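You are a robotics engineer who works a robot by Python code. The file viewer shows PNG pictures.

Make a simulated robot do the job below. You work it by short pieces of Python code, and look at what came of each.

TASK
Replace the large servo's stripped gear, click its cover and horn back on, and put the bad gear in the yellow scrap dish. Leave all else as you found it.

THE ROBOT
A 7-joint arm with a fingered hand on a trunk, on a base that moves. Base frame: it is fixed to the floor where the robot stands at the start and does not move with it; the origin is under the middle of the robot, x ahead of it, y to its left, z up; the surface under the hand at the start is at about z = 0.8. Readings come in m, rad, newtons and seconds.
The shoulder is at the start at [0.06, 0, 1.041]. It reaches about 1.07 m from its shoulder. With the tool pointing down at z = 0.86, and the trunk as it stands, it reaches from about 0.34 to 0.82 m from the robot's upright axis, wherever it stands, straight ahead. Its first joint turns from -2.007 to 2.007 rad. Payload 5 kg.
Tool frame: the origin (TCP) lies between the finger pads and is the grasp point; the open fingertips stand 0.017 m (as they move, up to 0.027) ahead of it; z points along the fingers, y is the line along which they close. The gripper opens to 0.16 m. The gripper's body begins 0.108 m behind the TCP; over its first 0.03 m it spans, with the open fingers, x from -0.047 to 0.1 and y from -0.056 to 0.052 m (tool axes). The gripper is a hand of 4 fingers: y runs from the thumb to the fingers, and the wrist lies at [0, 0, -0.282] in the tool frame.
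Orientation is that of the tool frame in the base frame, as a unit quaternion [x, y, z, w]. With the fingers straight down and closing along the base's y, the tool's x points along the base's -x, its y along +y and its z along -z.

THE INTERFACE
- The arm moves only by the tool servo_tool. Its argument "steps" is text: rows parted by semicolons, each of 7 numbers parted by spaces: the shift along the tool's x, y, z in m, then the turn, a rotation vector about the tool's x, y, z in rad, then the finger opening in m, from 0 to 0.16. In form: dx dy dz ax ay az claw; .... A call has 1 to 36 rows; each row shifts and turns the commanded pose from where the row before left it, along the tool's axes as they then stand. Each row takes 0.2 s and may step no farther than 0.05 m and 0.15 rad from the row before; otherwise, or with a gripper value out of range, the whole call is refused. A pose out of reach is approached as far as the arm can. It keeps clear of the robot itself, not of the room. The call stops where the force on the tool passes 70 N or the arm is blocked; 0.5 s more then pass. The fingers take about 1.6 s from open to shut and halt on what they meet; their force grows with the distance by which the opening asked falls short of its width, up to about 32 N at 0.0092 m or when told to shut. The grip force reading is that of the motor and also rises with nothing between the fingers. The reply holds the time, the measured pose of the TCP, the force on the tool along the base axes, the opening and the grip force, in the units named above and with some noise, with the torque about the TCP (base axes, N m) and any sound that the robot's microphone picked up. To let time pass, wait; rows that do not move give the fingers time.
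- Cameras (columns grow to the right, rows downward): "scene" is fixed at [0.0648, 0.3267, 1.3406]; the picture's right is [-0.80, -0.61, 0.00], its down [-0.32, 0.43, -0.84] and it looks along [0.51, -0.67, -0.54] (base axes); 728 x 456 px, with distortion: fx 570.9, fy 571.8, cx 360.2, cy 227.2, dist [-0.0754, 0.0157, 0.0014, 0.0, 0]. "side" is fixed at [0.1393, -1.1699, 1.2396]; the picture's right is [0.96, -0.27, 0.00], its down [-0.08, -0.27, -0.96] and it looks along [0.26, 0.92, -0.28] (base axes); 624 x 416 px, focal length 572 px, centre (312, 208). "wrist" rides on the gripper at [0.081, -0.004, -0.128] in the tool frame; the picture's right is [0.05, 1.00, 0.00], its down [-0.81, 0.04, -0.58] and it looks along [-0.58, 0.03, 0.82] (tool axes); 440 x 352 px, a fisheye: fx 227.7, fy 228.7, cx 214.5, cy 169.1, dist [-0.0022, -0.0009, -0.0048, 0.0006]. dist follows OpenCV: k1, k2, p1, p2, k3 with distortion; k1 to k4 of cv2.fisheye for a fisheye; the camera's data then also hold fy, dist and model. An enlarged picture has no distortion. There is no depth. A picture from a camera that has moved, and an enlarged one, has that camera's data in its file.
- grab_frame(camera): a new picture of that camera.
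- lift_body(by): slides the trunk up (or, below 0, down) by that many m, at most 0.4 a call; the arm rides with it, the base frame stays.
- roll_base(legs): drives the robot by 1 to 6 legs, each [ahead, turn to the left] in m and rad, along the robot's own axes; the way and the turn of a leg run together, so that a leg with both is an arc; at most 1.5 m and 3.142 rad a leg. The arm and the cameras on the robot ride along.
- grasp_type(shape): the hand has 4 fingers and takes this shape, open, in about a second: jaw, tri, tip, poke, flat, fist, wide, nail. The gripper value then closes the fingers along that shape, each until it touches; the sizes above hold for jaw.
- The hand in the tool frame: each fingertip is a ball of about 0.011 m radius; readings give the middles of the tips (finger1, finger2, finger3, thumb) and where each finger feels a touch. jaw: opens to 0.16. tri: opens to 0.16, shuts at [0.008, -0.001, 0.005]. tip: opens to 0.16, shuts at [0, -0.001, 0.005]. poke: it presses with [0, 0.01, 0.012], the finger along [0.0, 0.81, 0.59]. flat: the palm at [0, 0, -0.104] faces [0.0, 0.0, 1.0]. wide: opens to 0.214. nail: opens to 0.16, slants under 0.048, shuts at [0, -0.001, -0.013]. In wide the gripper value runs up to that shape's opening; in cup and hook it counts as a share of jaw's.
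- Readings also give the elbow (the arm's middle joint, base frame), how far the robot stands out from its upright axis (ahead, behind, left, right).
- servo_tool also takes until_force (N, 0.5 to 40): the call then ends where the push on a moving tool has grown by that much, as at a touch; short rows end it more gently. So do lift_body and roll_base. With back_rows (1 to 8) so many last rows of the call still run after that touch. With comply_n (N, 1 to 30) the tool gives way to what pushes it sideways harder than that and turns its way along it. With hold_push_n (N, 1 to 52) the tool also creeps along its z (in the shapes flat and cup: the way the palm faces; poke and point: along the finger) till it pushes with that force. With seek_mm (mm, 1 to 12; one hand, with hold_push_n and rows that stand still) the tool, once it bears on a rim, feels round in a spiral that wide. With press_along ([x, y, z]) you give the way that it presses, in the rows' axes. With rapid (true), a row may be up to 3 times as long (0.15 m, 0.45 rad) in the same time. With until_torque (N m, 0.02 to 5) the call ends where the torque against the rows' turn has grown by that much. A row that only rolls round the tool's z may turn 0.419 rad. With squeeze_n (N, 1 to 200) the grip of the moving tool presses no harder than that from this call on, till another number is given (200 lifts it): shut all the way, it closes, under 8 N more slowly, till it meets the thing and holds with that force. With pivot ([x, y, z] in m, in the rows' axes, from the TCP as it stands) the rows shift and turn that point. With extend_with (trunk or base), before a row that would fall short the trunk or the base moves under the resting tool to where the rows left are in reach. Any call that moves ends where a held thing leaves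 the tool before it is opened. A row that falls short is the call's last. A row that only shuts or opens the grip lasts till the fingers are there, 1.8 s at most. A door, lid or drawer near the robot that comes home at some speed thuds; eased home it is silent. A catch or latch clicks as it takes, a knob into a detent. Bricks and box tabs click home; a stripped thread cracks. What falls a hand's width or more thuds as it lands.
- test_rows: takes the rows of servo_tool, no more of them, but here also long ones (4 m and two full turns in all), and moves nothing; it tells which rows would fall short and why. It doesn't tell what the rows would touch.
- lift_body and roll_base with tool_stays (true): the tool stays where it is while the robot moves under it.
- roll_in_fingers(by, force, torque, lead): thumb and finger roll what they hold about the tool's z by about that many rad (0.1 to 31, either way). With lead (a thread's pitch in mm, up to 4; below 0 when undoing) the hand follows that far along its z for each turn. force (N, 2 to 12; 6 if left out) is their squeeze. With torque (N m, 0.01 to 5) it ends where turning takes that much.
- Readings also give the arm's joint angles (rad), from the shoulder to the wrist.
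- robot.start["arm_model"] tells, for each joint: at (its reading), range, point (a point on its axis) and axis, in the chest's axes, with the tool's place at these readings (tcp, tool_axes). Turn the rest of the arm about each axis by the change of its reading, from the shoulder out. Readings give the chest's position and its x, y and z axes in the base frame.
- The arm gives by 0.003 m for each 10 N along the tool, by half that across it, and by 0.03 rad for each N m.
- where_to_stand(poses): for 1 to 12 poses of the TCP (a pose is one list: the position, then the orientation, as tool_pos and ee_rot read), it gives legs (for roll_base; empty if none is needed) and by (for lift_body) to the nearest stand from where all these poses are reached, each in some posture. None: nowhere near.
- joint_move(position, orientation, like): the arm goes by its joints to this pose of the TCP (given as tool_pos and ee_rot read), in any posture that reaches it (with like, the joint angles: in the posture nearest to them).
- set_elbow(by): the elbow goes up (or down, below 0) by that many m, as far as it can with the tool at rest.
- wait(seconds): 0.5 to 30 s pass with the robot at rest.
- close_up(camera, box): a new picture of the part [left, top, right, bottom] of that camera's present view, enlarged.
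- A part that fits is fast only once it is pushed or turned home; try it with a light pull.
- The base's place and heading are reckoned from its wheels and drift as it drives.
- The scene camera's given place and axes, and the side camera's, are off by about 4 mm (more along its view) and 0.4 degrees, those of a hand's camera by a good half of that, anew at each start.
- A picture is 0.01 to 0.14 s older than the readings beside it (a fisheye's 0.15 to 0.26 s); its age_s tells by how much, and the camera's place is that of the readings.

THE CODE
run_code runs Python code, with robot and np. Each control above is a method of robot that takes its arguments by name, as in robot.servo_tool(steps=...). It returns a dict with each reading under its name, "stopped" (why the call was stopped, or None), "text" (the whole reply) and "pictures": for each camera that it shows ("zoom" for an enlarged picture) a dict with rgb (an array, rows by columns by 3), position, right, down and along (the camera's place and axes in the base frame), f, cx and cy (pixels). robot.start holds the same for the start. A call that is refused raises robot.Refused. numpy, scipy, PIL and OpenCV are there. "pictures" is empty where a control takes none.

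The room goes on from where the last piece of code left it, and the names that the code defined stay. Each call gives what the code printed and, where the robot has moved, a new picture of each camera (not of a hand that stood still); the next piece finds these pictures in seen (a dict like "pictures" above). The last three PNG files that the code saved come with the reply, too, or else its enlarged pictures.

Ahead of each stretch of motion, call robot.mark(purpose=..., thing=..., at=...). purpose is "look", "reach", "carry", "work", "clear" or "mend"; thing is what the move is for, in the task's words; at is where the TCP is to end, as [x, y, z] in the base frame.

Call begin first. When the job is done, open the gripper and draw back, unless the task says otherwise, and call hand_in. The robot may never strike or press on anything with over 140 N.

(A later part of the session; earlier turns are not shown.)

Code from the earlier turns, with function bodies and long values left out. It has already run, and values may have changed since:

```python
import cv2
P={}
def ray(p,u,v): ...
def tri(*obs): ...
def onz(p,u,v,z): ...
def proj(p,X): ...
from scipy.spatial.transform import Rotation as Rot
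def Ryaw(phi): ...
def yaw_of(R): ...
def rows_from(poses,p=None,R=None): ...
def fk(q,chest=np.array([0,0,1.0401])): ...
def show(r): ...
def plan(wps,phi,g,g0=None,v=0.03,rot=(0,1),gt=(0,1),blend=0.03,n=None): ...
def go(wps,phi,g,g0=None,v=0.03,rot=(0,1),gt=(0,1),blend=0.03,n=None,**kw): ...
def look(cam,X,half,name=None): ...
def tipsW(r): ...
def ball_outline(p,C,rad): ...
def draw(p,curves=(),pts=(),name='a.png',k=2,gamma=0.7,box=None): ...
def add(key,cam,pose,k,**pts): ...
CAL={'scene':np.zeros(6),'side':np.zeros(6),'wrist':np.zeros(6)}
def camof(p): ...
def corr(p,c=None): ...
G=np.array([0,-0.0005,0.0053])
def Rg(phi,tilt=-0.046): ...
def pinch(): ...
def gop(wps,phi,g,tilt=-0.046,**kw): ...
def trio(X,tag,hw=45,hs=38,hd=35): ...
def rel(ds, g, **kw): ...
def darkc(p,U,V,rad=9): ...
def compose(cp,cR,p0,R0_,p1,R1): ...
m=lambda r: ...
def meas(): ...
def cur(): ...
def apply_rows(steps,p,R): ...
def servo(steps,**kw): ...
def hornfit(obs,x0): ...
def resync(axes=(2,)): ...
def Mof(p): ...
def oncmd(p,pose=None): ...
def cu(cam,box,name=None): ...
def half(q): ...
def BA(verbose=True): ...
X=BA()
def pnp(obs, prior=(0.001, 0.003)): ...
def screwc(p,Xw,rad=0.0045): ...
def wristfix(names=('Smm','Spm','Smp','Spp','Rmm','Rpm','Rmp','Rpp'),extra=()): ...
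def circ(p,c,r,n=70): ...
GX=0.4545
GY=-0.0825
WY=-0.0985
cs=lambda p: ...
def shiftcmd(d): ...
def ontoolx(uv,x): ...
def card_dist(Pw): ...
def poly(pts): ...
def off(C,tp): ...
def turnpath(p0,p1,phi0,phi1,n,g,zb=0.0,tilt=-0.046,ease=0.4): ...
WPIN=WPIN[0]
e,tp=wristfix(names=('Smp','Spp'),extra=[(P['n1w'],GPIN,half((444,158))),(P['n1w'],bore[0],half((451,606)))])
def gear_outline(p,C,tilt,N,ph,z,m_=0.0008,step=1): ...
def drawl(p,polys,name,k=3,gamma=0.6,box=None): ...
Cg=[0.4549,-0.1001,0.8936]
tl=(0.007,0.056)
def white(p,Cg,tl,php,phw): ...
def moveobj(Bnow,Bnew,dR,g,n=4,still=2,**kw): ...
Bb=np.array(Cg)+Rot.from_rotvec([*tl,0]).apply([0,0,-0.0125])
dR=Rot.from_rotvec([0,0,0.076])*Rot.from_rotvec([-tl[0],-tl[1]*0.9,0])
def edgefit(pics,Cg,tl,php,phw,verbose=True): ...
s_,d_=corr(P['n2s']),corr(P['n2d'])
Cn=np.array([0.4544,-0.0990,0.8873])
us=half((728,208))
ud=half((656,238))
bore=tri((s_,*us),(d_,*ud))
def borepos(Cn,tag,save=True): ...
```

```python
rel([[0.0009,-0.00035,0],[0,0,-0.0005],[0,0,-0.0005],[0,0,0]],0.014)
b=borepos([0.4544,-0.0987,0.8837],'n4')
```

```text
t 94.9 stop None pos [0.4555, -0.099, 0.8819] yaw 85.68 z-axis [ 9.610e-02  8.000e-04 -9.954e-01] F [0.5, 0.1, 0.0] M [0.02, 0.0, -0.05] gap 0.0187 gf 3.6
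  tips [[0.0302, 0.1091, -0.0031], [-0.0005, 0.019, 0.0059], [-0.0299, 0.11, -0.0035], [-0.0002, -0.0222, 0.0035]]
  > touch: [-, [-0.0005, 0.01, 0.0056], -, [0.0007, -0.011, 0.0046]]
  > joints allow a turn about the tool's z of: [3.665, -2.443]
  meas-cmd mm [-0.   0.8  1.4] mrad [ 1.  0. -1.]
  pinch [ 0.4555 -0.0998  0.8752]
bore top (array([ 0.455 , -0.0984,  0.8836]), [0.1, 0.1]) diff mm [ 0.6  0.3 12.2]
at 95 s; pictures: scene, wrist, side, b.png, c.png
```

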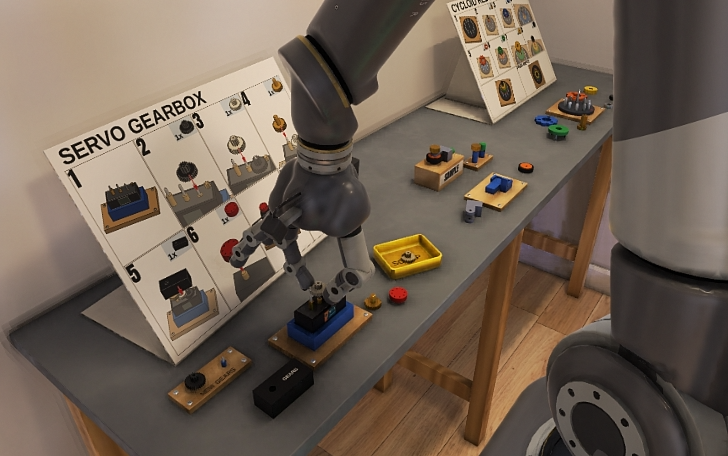

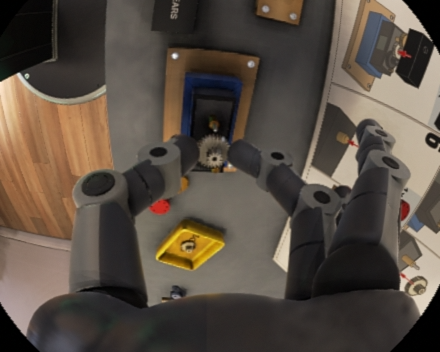

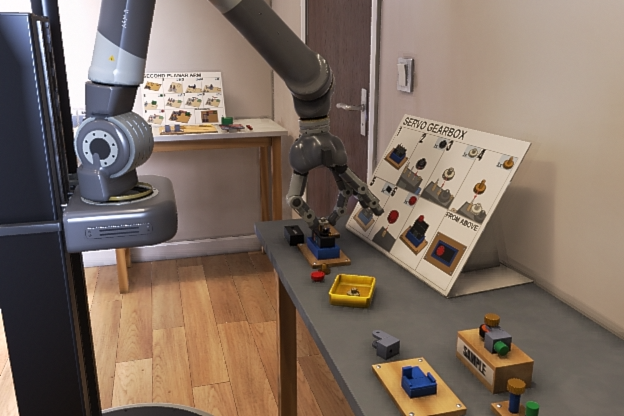

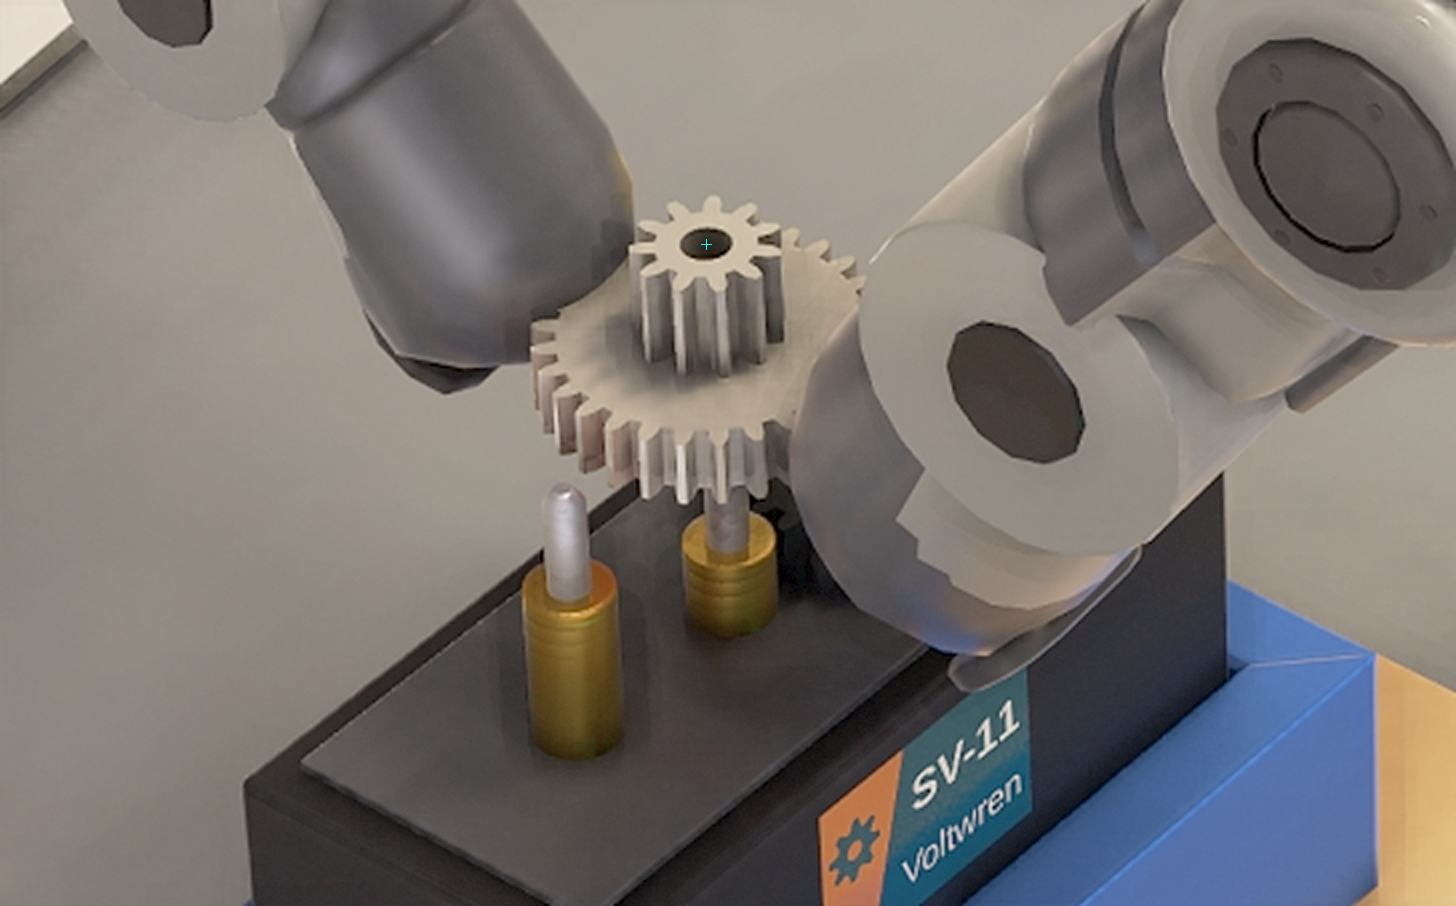

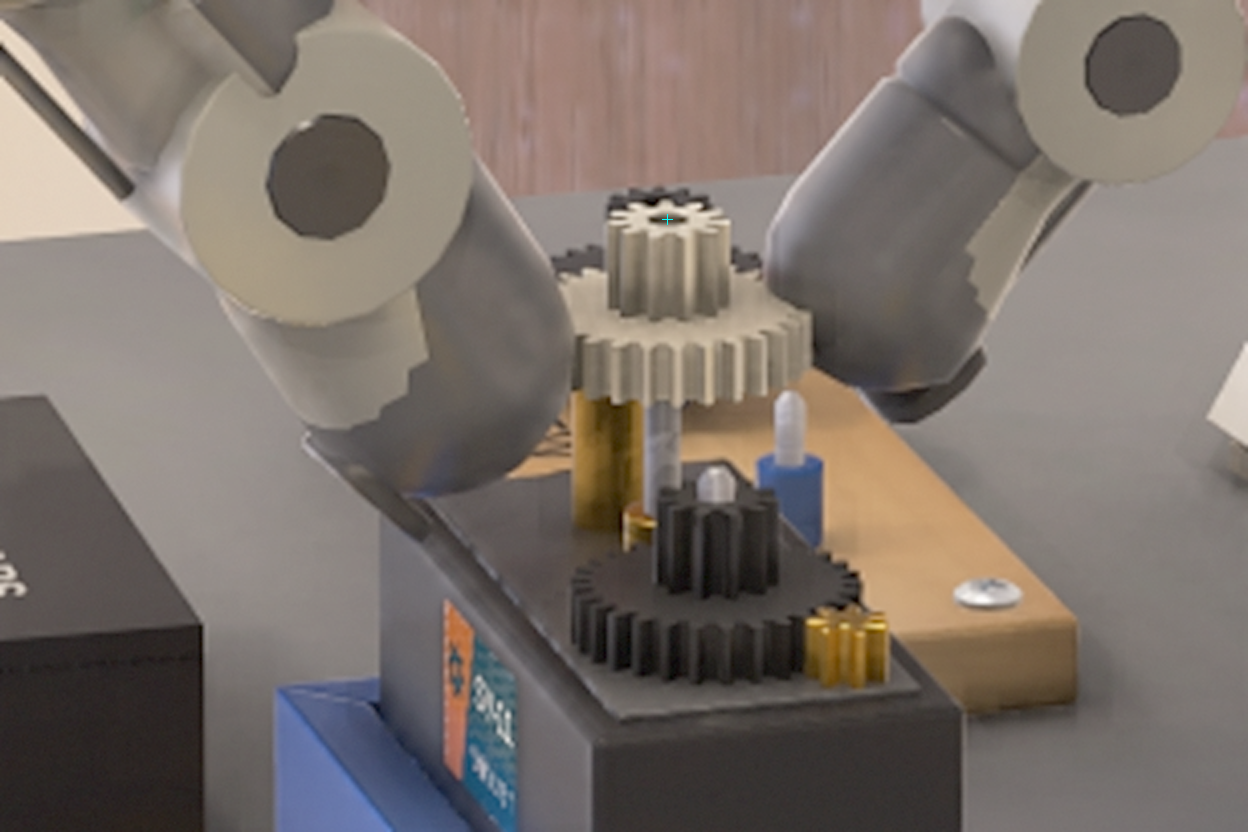

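```python
rel([[0,0,-0.001]]*5+[[0,0,0]],0.014,until_force=2.5)
b=borepos([0.4544,-0.0987,0.8787],'n5')
```

```text
t 96.3 stop None pos [0.4543, -0.0996, 0.8769] yaw 85.68 z-axis [ 9.610e-02  8.000e-04 -9.954e-01] F [0.1, -0.5, -0.5] M [-0.02, 0.01, -0.01] gap 0.0187 gf 3.3
  tips [[0.0302, 0.1091, -0.0031], [-0.0005, 0.019, 0.0059], [-0.0299, 0.11, -0.0035], [-0.0002, -0.0222, 0.0035]]
  > touch: [-, [-0.0007, 0.0096, 0.0051], -, [-0.0001, -0.0108, 0.0057]]
  > joints allow a turn about the tool's z of: [3.665, -2.618]
  meas-cmd mm [-1.2  0.2  1.4] mrad [ 1.  0. -1.]
  pinch [ 0.4555 -0.0998  0.8702]
bore top (array([ 0.4544, -0.0989,  0.8787]), [0.0, 0.0]) diff mm [ 0.  -0.2  7.3]
at 96 s; pictures: scene, wrist, side, b.png, c.png
```

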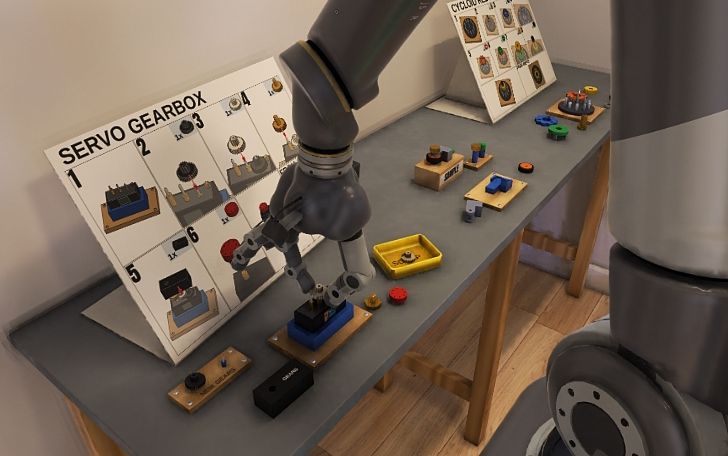

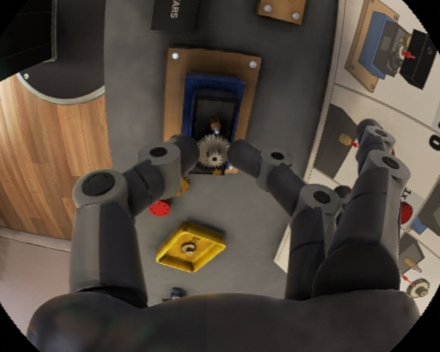

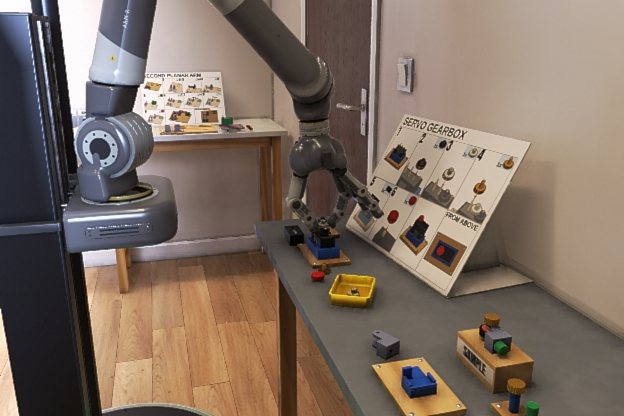

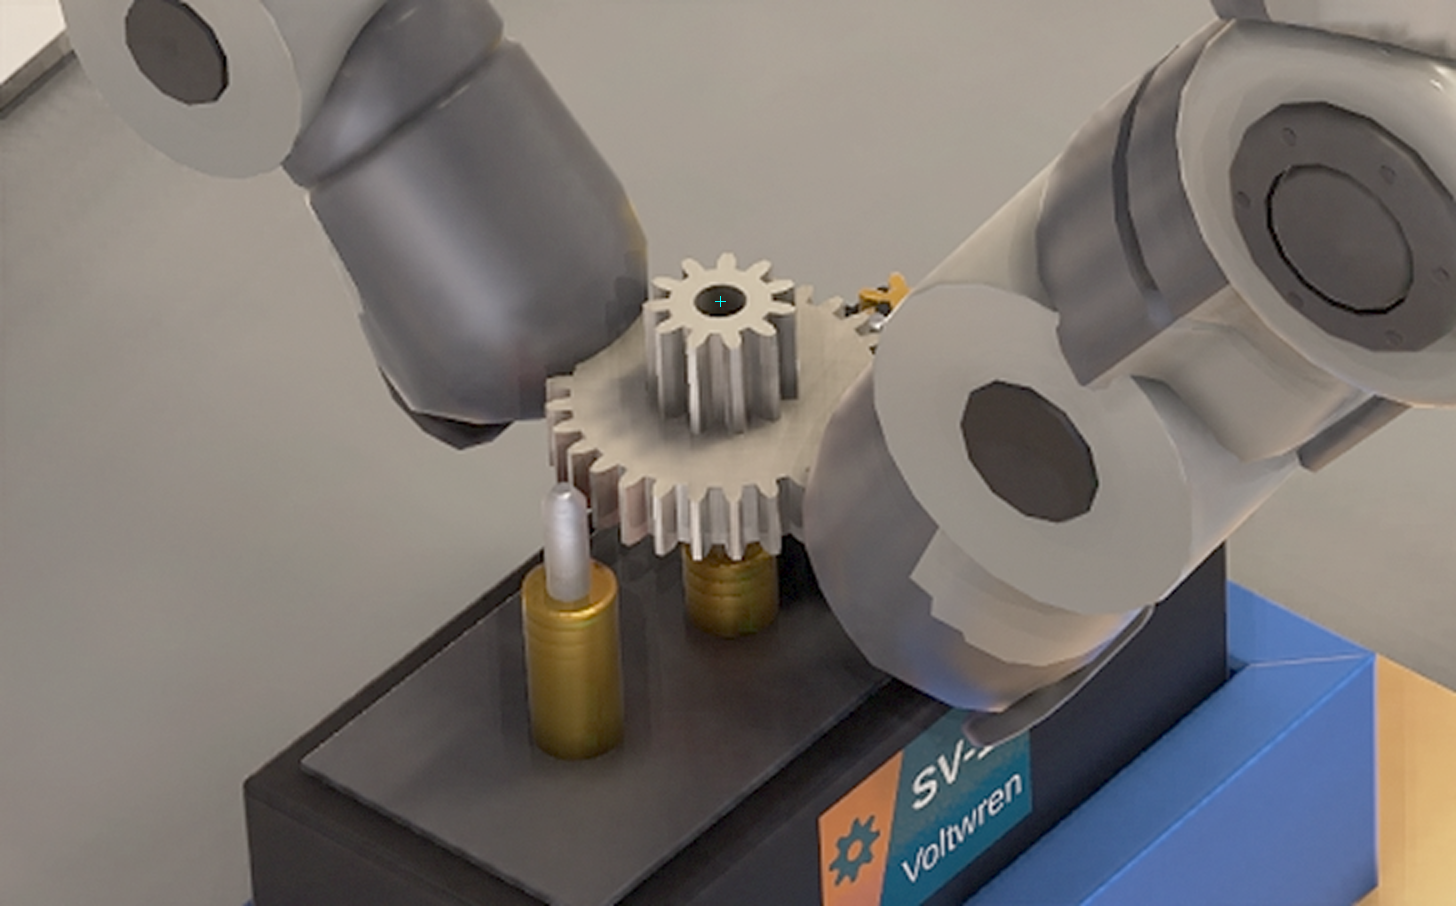

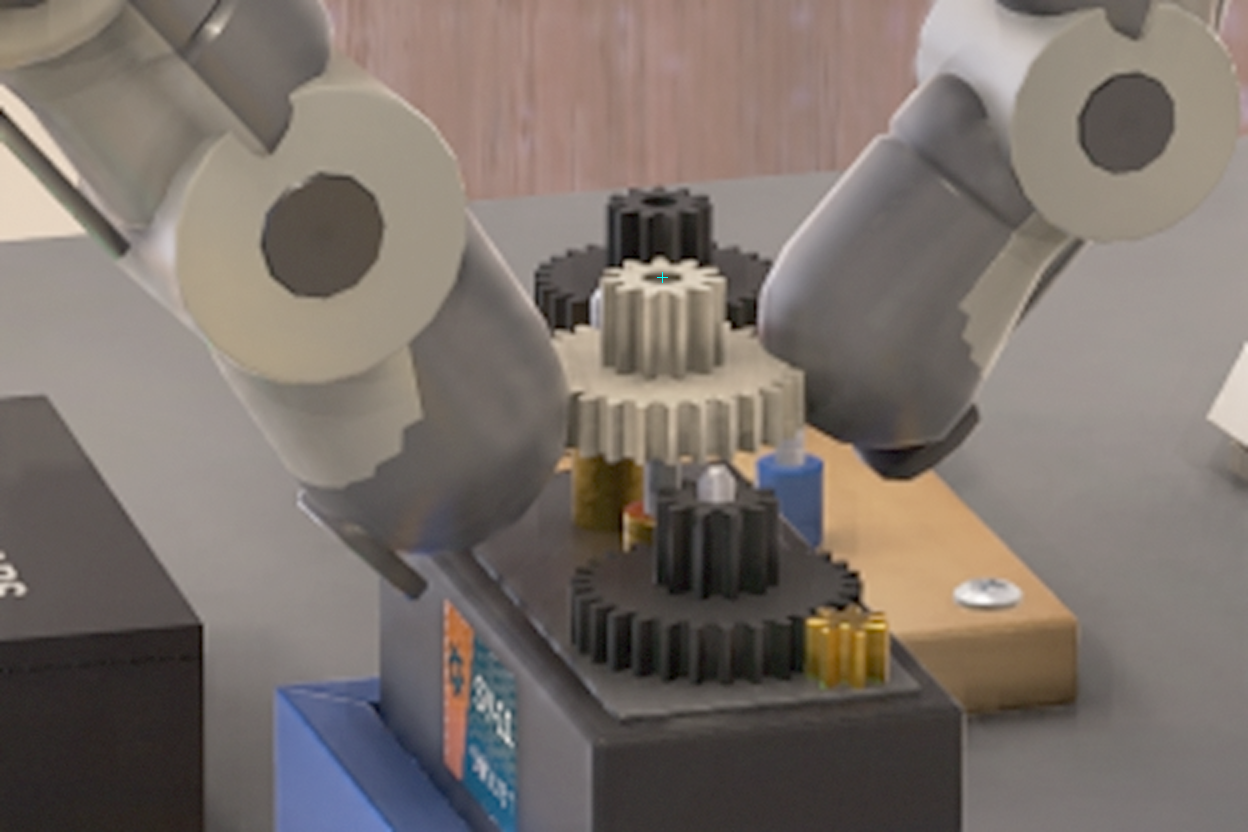

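```python
rel([[0,0,-0.0012]]*5+[[0,0,-0.001]]*3+[[0,0,0]]*2,0.014,until_force=2.5)
P['n6s']=look('scene',[GX,WY,0.868],24);P['n6d']=look('side',[GX,WY,0.866],17);P['n6w']=look('wrist',[GX,WY,0.864],36)
for k,nm in(('n6w','a.png'),('n6s','b.png'),('n6d','c.png')):
    p=corr(P[k]);draw(p,pts=[proj(p,[0.4544,-0.0987,0.8705])] if k!='n6w' else [],name=nm,gamma=0.6)
```

```text
t 98.5 stop None pos [0.4549, -0.1003, 0.8684] yaw 85.68 z-axis [ 9.610e-02  8.000e-04 -9.954e-01] F [-0.2, 0.6, 1.4] M [0.0, 0.01, 0.02] gap 0.0187 gf 2.9
  tips [[0.0302, 0.1091, -0.0031], [-0.0005, 0.019, 0.0059], [-0.0299, 0.11, -0.0035], [-0.0002, -0.0222, 0.0035]]
  > mean force: [-0.01, 0.07, 1.51]
  > touch: [-, [0.0003, 0.0091, 0.0056], -, [-0.0002, -0.0136, 0.007]]
  > joints allow a turn about the tool's z of: [3.665, -2.618]
  meas-cmd mm [-0.6 -0.5  1.9] mrad [ 1.  0. -1.]
  pinch [ 0.4555 -0.0998  0.8612]
at 99 s; pictures: scene, wrist, side, a.png, b.png, c.png
```

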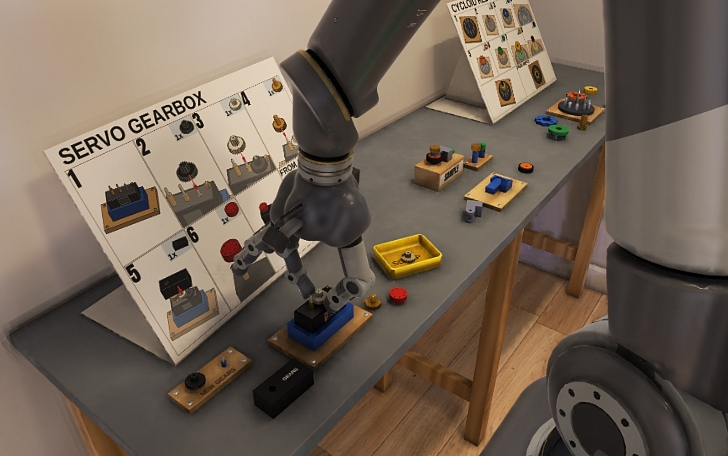

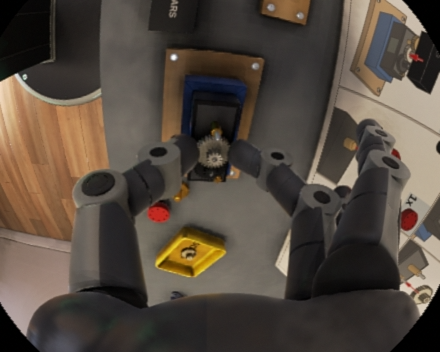

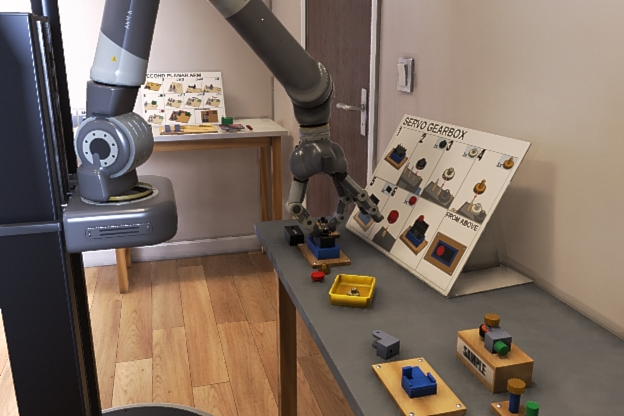

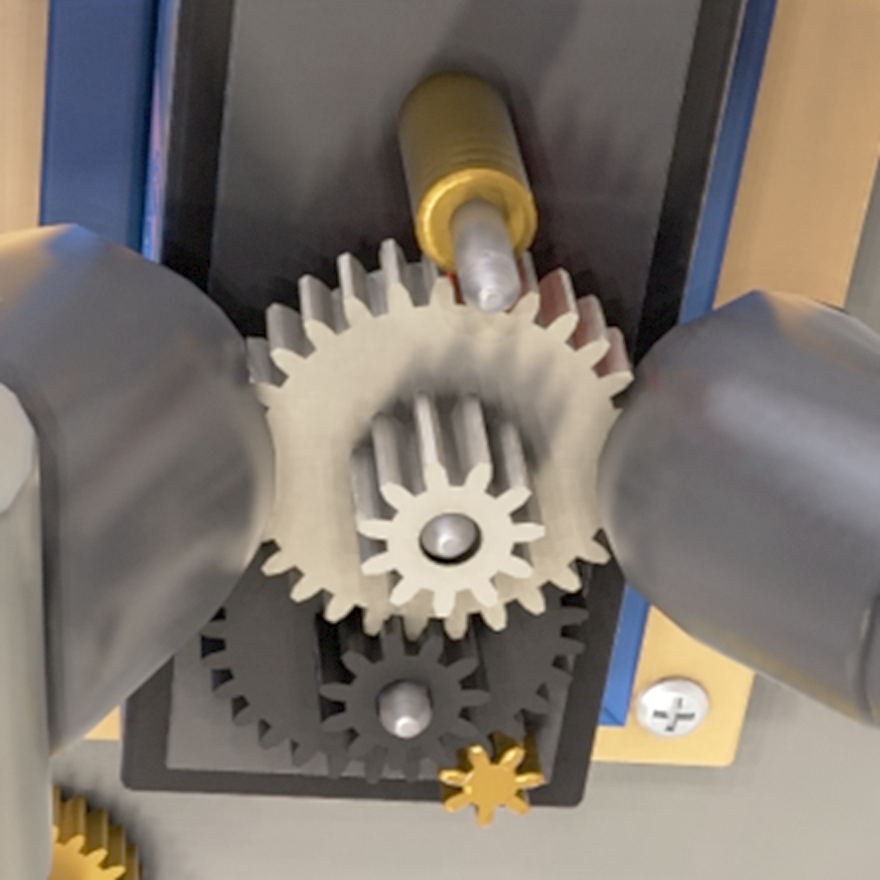

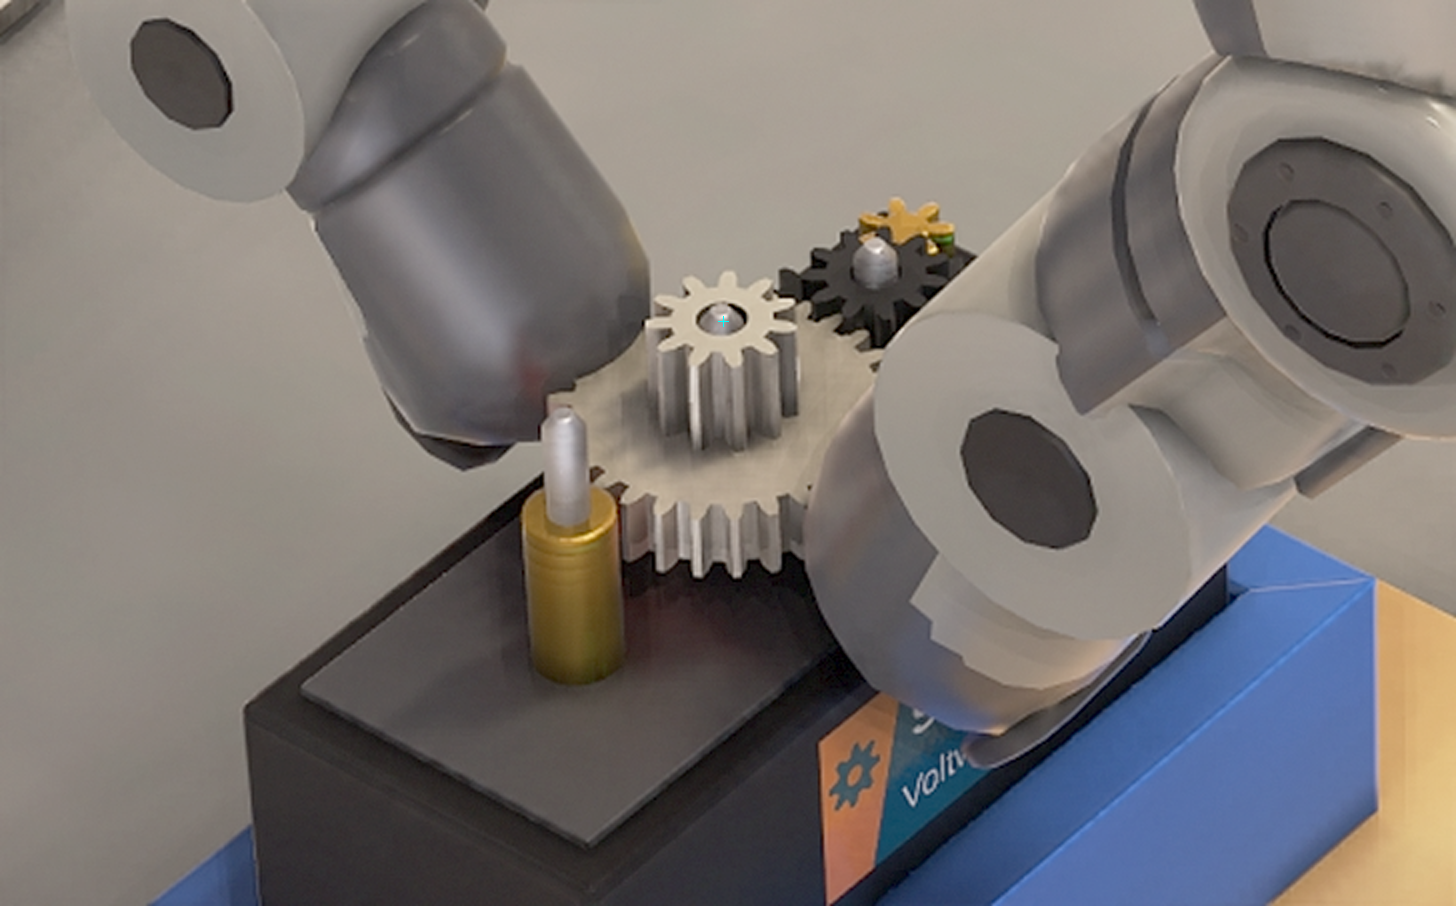

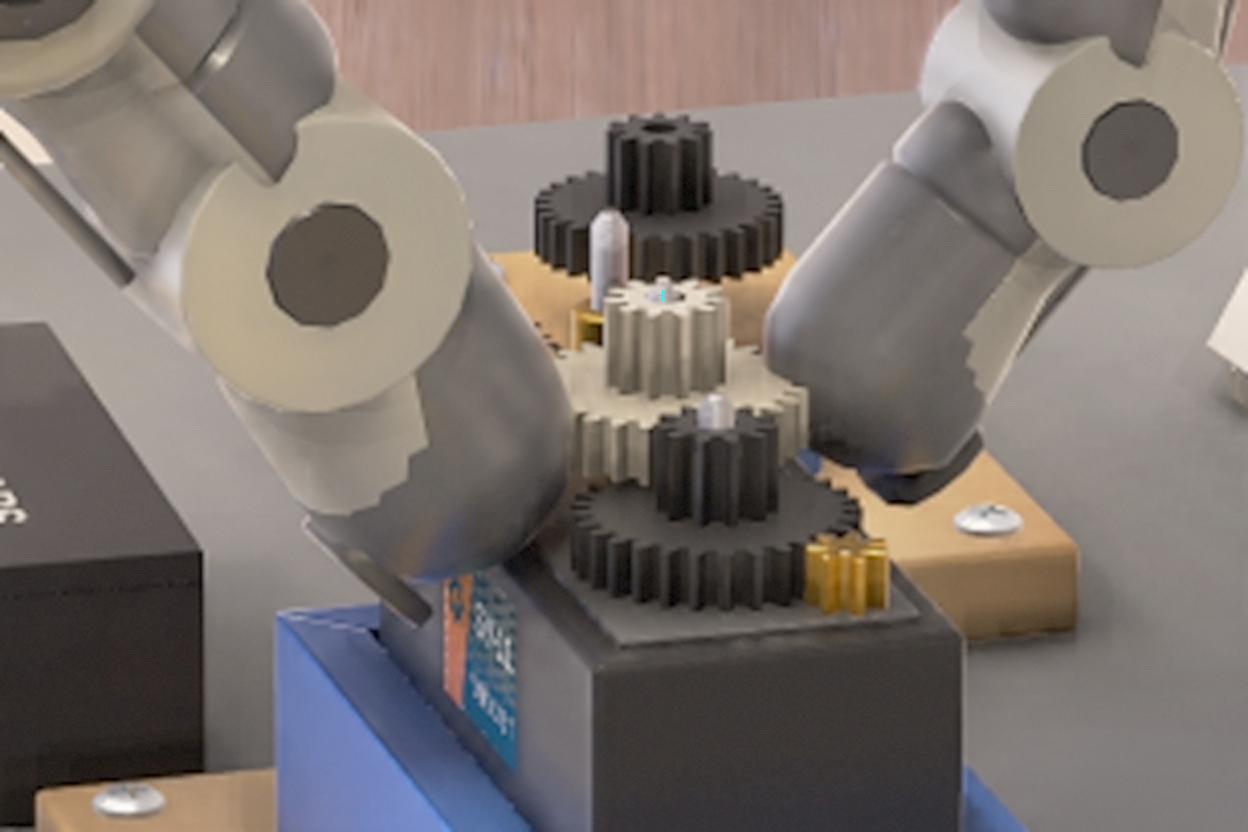

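```python
e,tp=wristfix();shiftcmd(tp-pinch())
GT=tri((corr(P['d1s']),191,414),(corr(P['d1d']),152,57));print(GT);GT=GT[0]
robot.mark(purpose='clear',thing='new white gear',at=[GX,WY,0.90])
rel([[0,0,0]]*3+[[0,0,0.001]],[0.020,0.024,0.028,0.031])
robot.mark(purpose='reach',thing='gold output gear',at=[GT[0],GT[1],0.821])
Q=Rg(90,-0.10);tg=np.array([GT[0],GT[1]-0.0002])
poses=plan([np.array(w)-Q.apply(G) for w in ([GX,WY,0.902],[*tg,0.90],[*tg,0.821])],Q,0.018,g0=0.031,gt=(0.4,0.8),rot=(0.15,0.7),v=0.026,blend=0.02)
servo(rows_from(poses+[poses[-1]]*2))
e,tp=wristfix(names=('Smm','Spm'))
trio([*tg,0.812],'g7',hw=45,hs=34,hd=26)
P['n7s']=look('scene',[GX,WY,0.868],24)
```

```text
['Spm', 'Smp', 'Spp', 'Rpm']
pnp [-0.3 -0.2  0.8  0.3 -2.7  1.6] res [-0.2 -0.   0.   0.2  0.2 -0.3 -0.   0.1]
true pinch [ 0.4549 -0.1002  0.8604] minus cmd mm [-0.6 -0.4 -0.8] rot mrad [ 0.4  1.3 -2.8]
(array([ 0.4316, -0.1861,  0.819 ]), [0.1, 0.1])
t 100.2 stop None pos [0.4556, -0.0997, 0.868] yaw 85.68 z-axis [ 9.610e-02  8.000e-04 -9.954e-01] F [0.4, 0.1, 0.1] M [0.04, -0.01, 0.01] gap 0.0309 gf 0.0
  tips [[0.0301, 0.1213, -0.0107], [0.0006, 0.0259, 0.0055], [-0.0296, 0.1229, -0.0134], [0.0002, -0.0276, 0.0039]]
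  > joints allow a turn about the tool's z of: [3.665, -2.618]
  meas-cmd mm [0.7 0.4 1.3] mrad [ 1.  0. -1.]
  pinch [ 0.4549 -0.1002  0.8614]
t 103.1 stop None pos [0.4332, -0.1872, 0.8277] yaw 89.85 z-axis [ 0.1031  0.0044 -0.9947] F [0.4, 0.0, -0.3] M [0.01, 0.0, 0.01] gap 0.018 gf 0.0
  tips [[0.0302, 0.1223, -0.0129], [0.0002, 0.0191, 0.0063], [-0.0292, 0.1243, -0.0134], [-0.0004, -0.0215, 0.0038]]
  > mean force: [0.18, -0.26, -0.16]
  > joints allow a turn about the tool's z of: [5.76, -3.142]
  meas-cmd mm [ 1.6 -0.9  1.4] mrad [ 4. -3.  3.]
['Smm', 'Spm']
pnp [ 0.3  0.6  1.6 -1.   0.6 -3.3] res [ 0.1  0.2 -0.1 -0.2]
true pinch [ 0.4321 -0.1878  0.8202] minus cmd mm [ 0.5 -1.5 -0.8] rot mrad [-1.4  1.3  3. ]
at 103 s; pictures: scene, wrist, side, a.png, b.png, c.png
```

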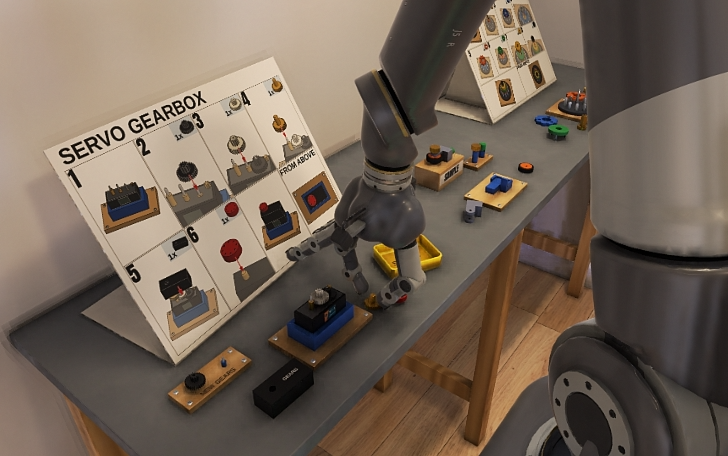

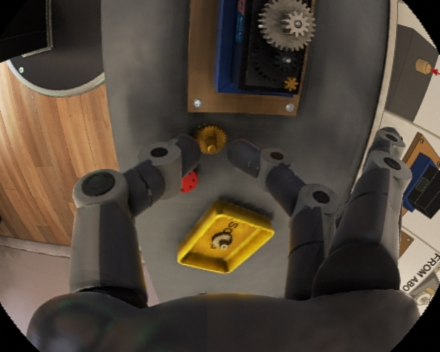

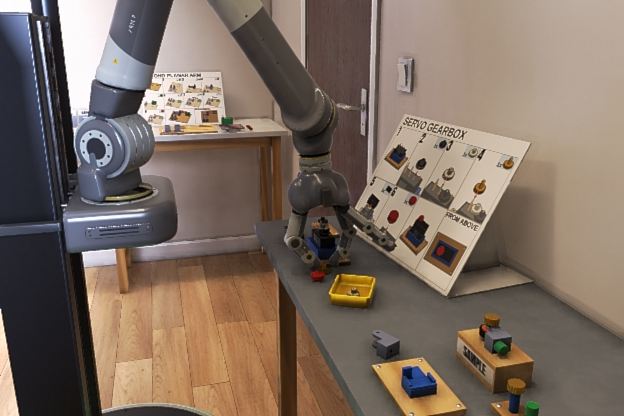

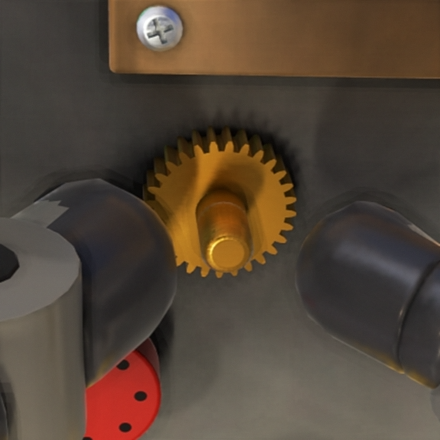

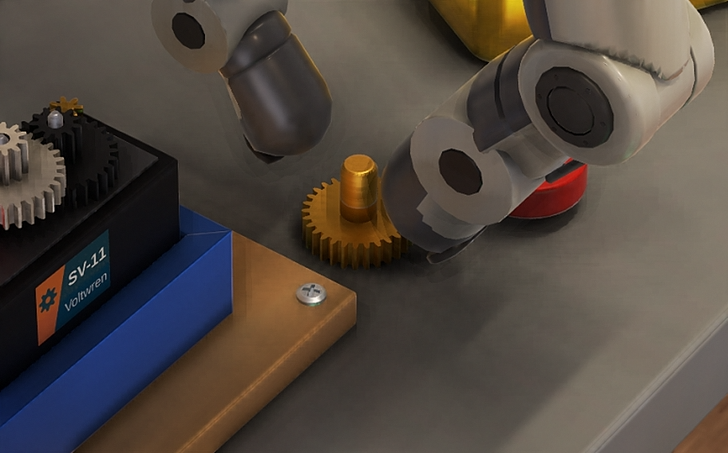

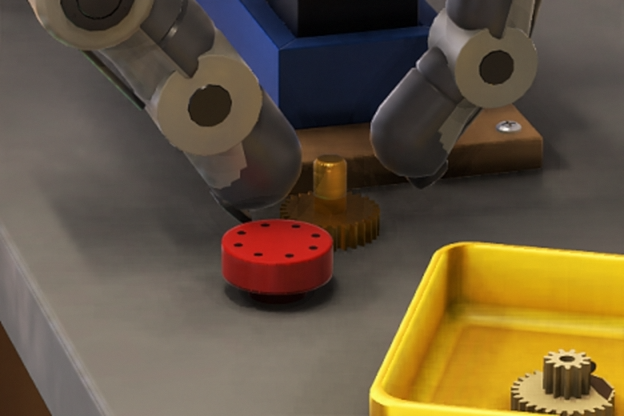

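```python
GT=tri((corr(P['g7s']),358.5,162.5),(corr(P['g7d']),330,159.5));print(GT);GT=GT[0]
ex=[(P['g7w'],GT,(228,253)),(P['g7w'],X['t2'],darkc(P['g7w'],140,396,8)),(P['g7w'],X['t3'],darkc(P['g7w'],125,427,8))]
e,tp=wristfix(names=('Smm','Spm'),extra=ex);print(off(GT,tp));shiftcmd(tp-pinch())
d=np.array([GT[0]-0.0001,GT[1]-0.0006,0.8156])-tp;print(d)
d[0]*=0.5;d[1]=0.0003 if d[1]>0.0005 else 0
rel([[d[0],d[1],d[2]*0.45],[0,0,d[2]*0.35],[0,0,d[2]*0.2],[0,0,0],[0,0,0]],0.0145)
P['g8w']=look('wrist',[*GT[:2],0.812],40,'a.png');P['g8d']=look('side',[*GT[:2],0.812],20,'c.png')
e,tp=wristfix(names=('Smm','Spm'));print(off(GT,tp),proj(corr(P['g8w'],CAL['wrist']+e),GT))
```

```text
(array([ 0.4316, -0.186 ,  0.8189]), [0.2, 0.2])
['Smm', 'Spm']
pnp [ 0.4  1.   1.6  1.2 -0.1 -2.7] res [ 0.4  0.1 -0.2 -0.5 -0.1  1.  -0.1 -0.3 -0.1 -0.3]
true pinch [ 0.4321 -0.1878  0.8202] minus cmd mm [ 0.5 -1.5 -0.8] rot mrad [0.9 1.7 2.2]
[ 1.8 -0.5 -0. ]
[-0.00055351  0.00121607 -0.00463483]
t 104.2 stop None pos [0.431, -0.1863, 0.8238] yaw 89.85 z-axis [ 0.1031  0.0044 -0.9947] F [-0.9, 0.7, 0.3] M [-0.01, 0.0, 0.01] gap 0.0138 gf 0.1
  tips [[0.0308, 0.1253, -0.0153], [-0.0007, 0.0185, 0.0062], [-0.0292, 0.1243, -0.0134], [0.0002, -0.019, 0.0037]]
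  > mean force: [-0.02, -0.2, -0.09]
  > joints allow a turn about the tool's z of: [5.76, -3.142]
  meas-cmd mm [-0.8  1.2  2.9] mrad [ 4. -3.  3.]
  pinch [ 0.4318 -0.1875  0.8156]
['Smm', 'Spm']
pnp [-1.1  0.3 -0.3  0.1 -0.3 -3.8] res [-0.1  0.2  0.  -0.2]
true pinch [ 0.4305 -0.1876  0.8159] minus cmd mm [-1.3 -0.1  0.3] rot mrad [-0.3  2.5  2.9]
[1.6 1.1 0.1] [226.32420851 253.14614009]
at 104 s; pictures: scene, wrist, side, a.png, c.png
```

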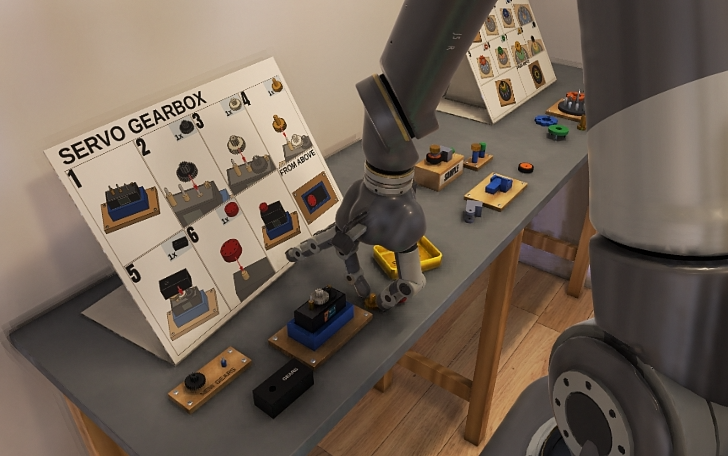

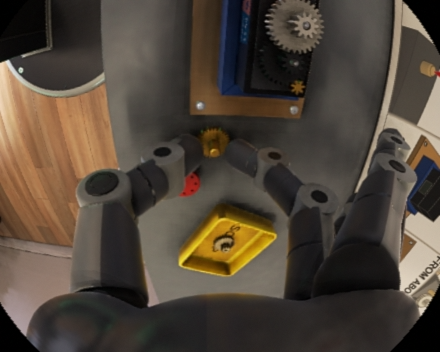

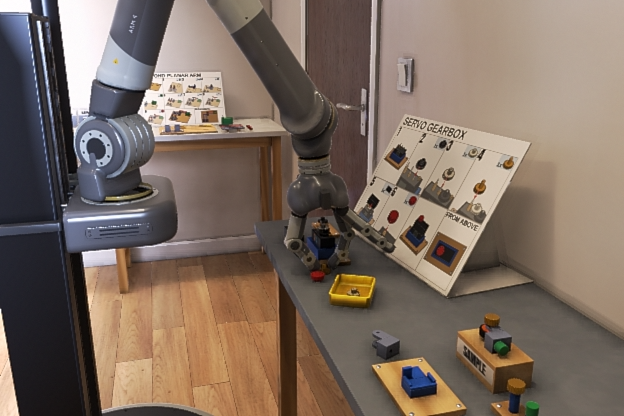

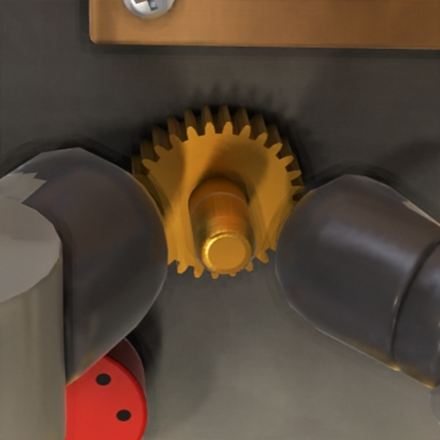

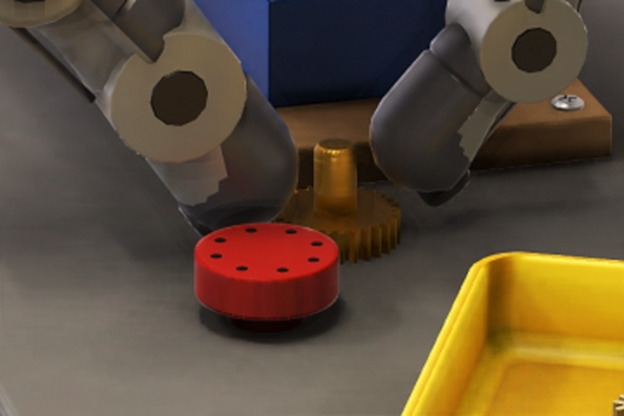

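```python
shiftcmd(tp-pinch())
rel([[0.0001,0.0005,-0.001],[0,0,0],[0,0,0],[0,0,0],[0,0,0]],[0.011,0.011,0,0,0],squeeze_n=6)
P['g9w']=look('wrist',[*GT[:2],0.812],40,'a.png');P['g9s']=look('scene',[*GT[:2],0.812],30,'b.png');P['g9d']=look('side',[*GT[:2],0.812],20,'c.png')
e,tp=wristfix(names=('Smm','Spm'));print(off(GT,tp),proj(corr(P['g9w'],CAL['wrist']+e),GT))
```

```text
t 105.8 stop None pos [0.4317, -0.1859, 0.8233] yaw 89.85 z-axis [ 0.1031  0.0044 -0.9947] F [-0.4, -0.4, 0.1] M [0.0, 0.01, 0.02] gap 0.0114 gf 6.1
  tips [[0.0294, 0.1047, 0.0001], [-0.0003, 0.0115, 0.0046], [-0.0299, 0.0971, 0.0038], [-0.0005, -0.0162, 0.0032]]
  > mean force: [0.06, -0.06, -0.11]
  > touch: [-, [0.0004, 0.0031, 0.0054], -, [-0.0006, -0.006, 0.0051]]
  > joints allow a turn about the tool's z of: [5.76, -3.142]
  meas-cmd mm [1.1 1.2 3.1] mrad [ 4. -3.  3.]
  pinch [ 0.4306 -0.1871  0.8149]
['Smm', 'Spm']
pnp [ 0.5 -0.2  0.1  0.5  1.2 -2.2] res [ 0.   0.1 -0.  -0.1]
true pinch [ 0.4313 -0.1869  0.8148] minus cmd mm [ 0.7  0.2 -0.1] rot mrad [0.2 0.3 2.6]
[0.9 0.3 0. ] [232.25564317 251.60239132]
at 106 s; pictures: scene, wrist, side, a.png, b.png, c.png
```

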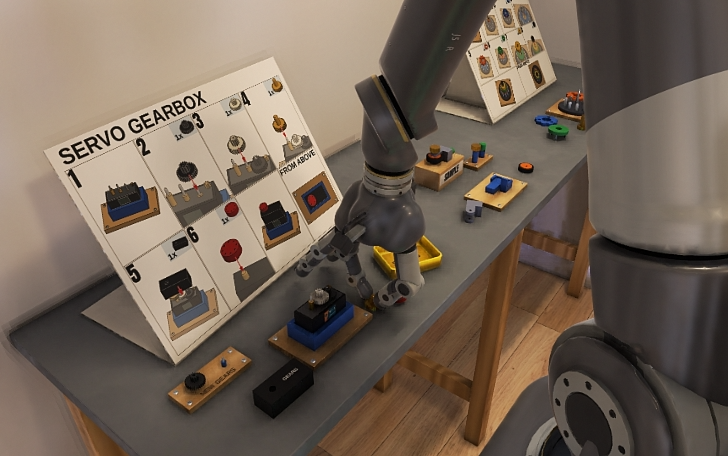

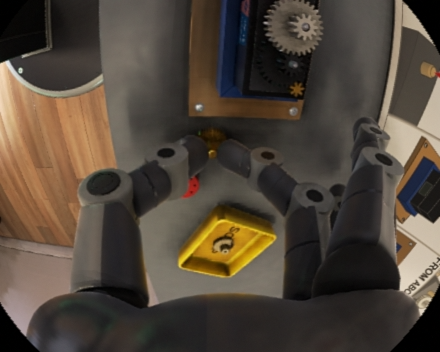

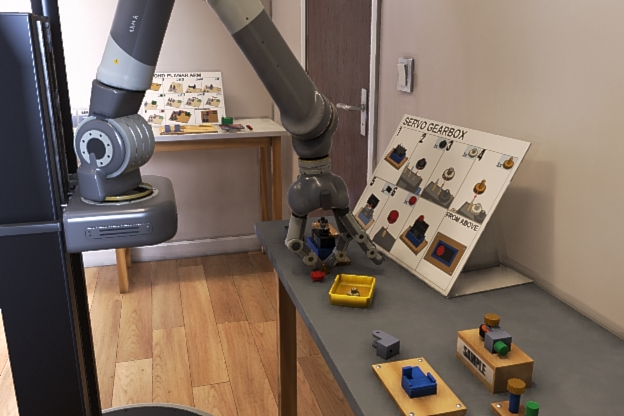

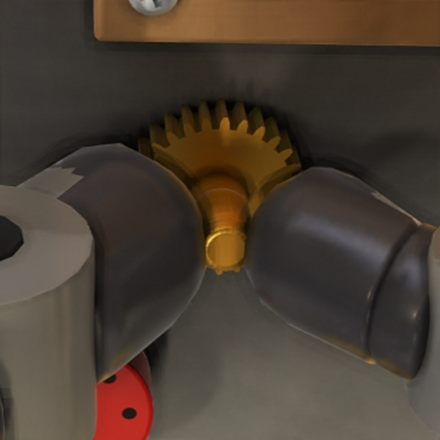

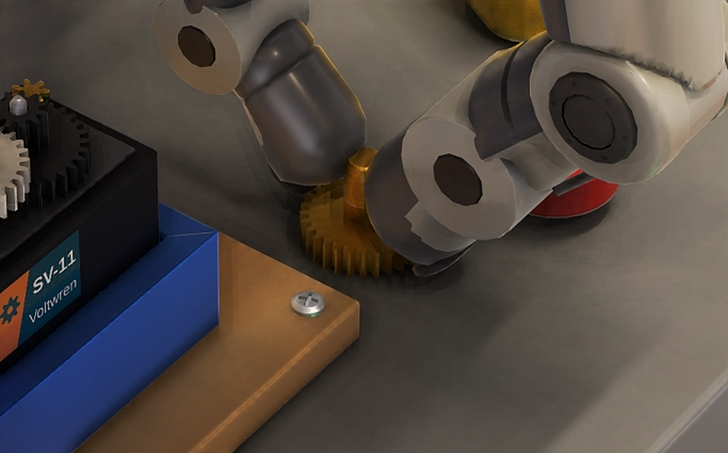

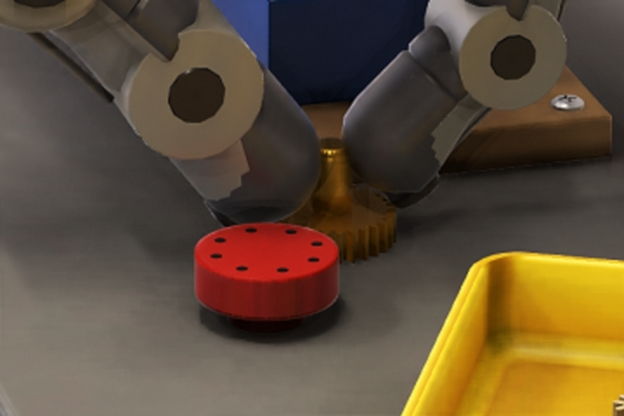

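```python
robot.mark(purpose='carry',thing='gold output gear',at=[GX,GY,0.886])
rel([[0,0,0.001],[0,0,0.0015],[0,0,0.002]],0)
P['g10w']=look('wrist',[*GT[:2],0.8165],40,'a.png');P['g10s']=look('scene',[*GT[:2],0.812],30,'b.png');P['g10d']=look('side',[*GT[:2],0.812],20,'c.png')
for k in('g9w','g10w'):
    p=P[k];print(k,p['cx'],p['cy'],p['f'])
```

```text
t 106.7 stop None pos [0.4311, -0.1828, 0.8264] yaw 89.85 z-axis [ 0.1031  0.0044 -0.9947] F [0.2, 0.3, 0.4] M [0.02, -0.01, 0.0] gap 0.0105 gf 5.8
  tips [[0.0299, 0.0987, 0.0039], [-0.0003, 0.0115, 0.0046], [-0.0306, 0.1035, 0.0016], [-0.0005, -0.0162, 0.0032]]
  > touch: [-, [0.0009, 0.0024, 0.0051], -, [0.0, -0.0048, 0.005]]
  > joints allow a turn about the tool's z of: [5.76, -3.142]
  meas-cmd mm [0.5 4.3 1.7] mrad [ 4. -3.  3.]
  pinch [ 0.4306 -0.1871  0.8194]
g9w 233.8 325.6 1211.5
g10w 222.6 320.4 1211.5
at 107 s; pictures: scene, wrist, side, a.png, b.png, c.png
```

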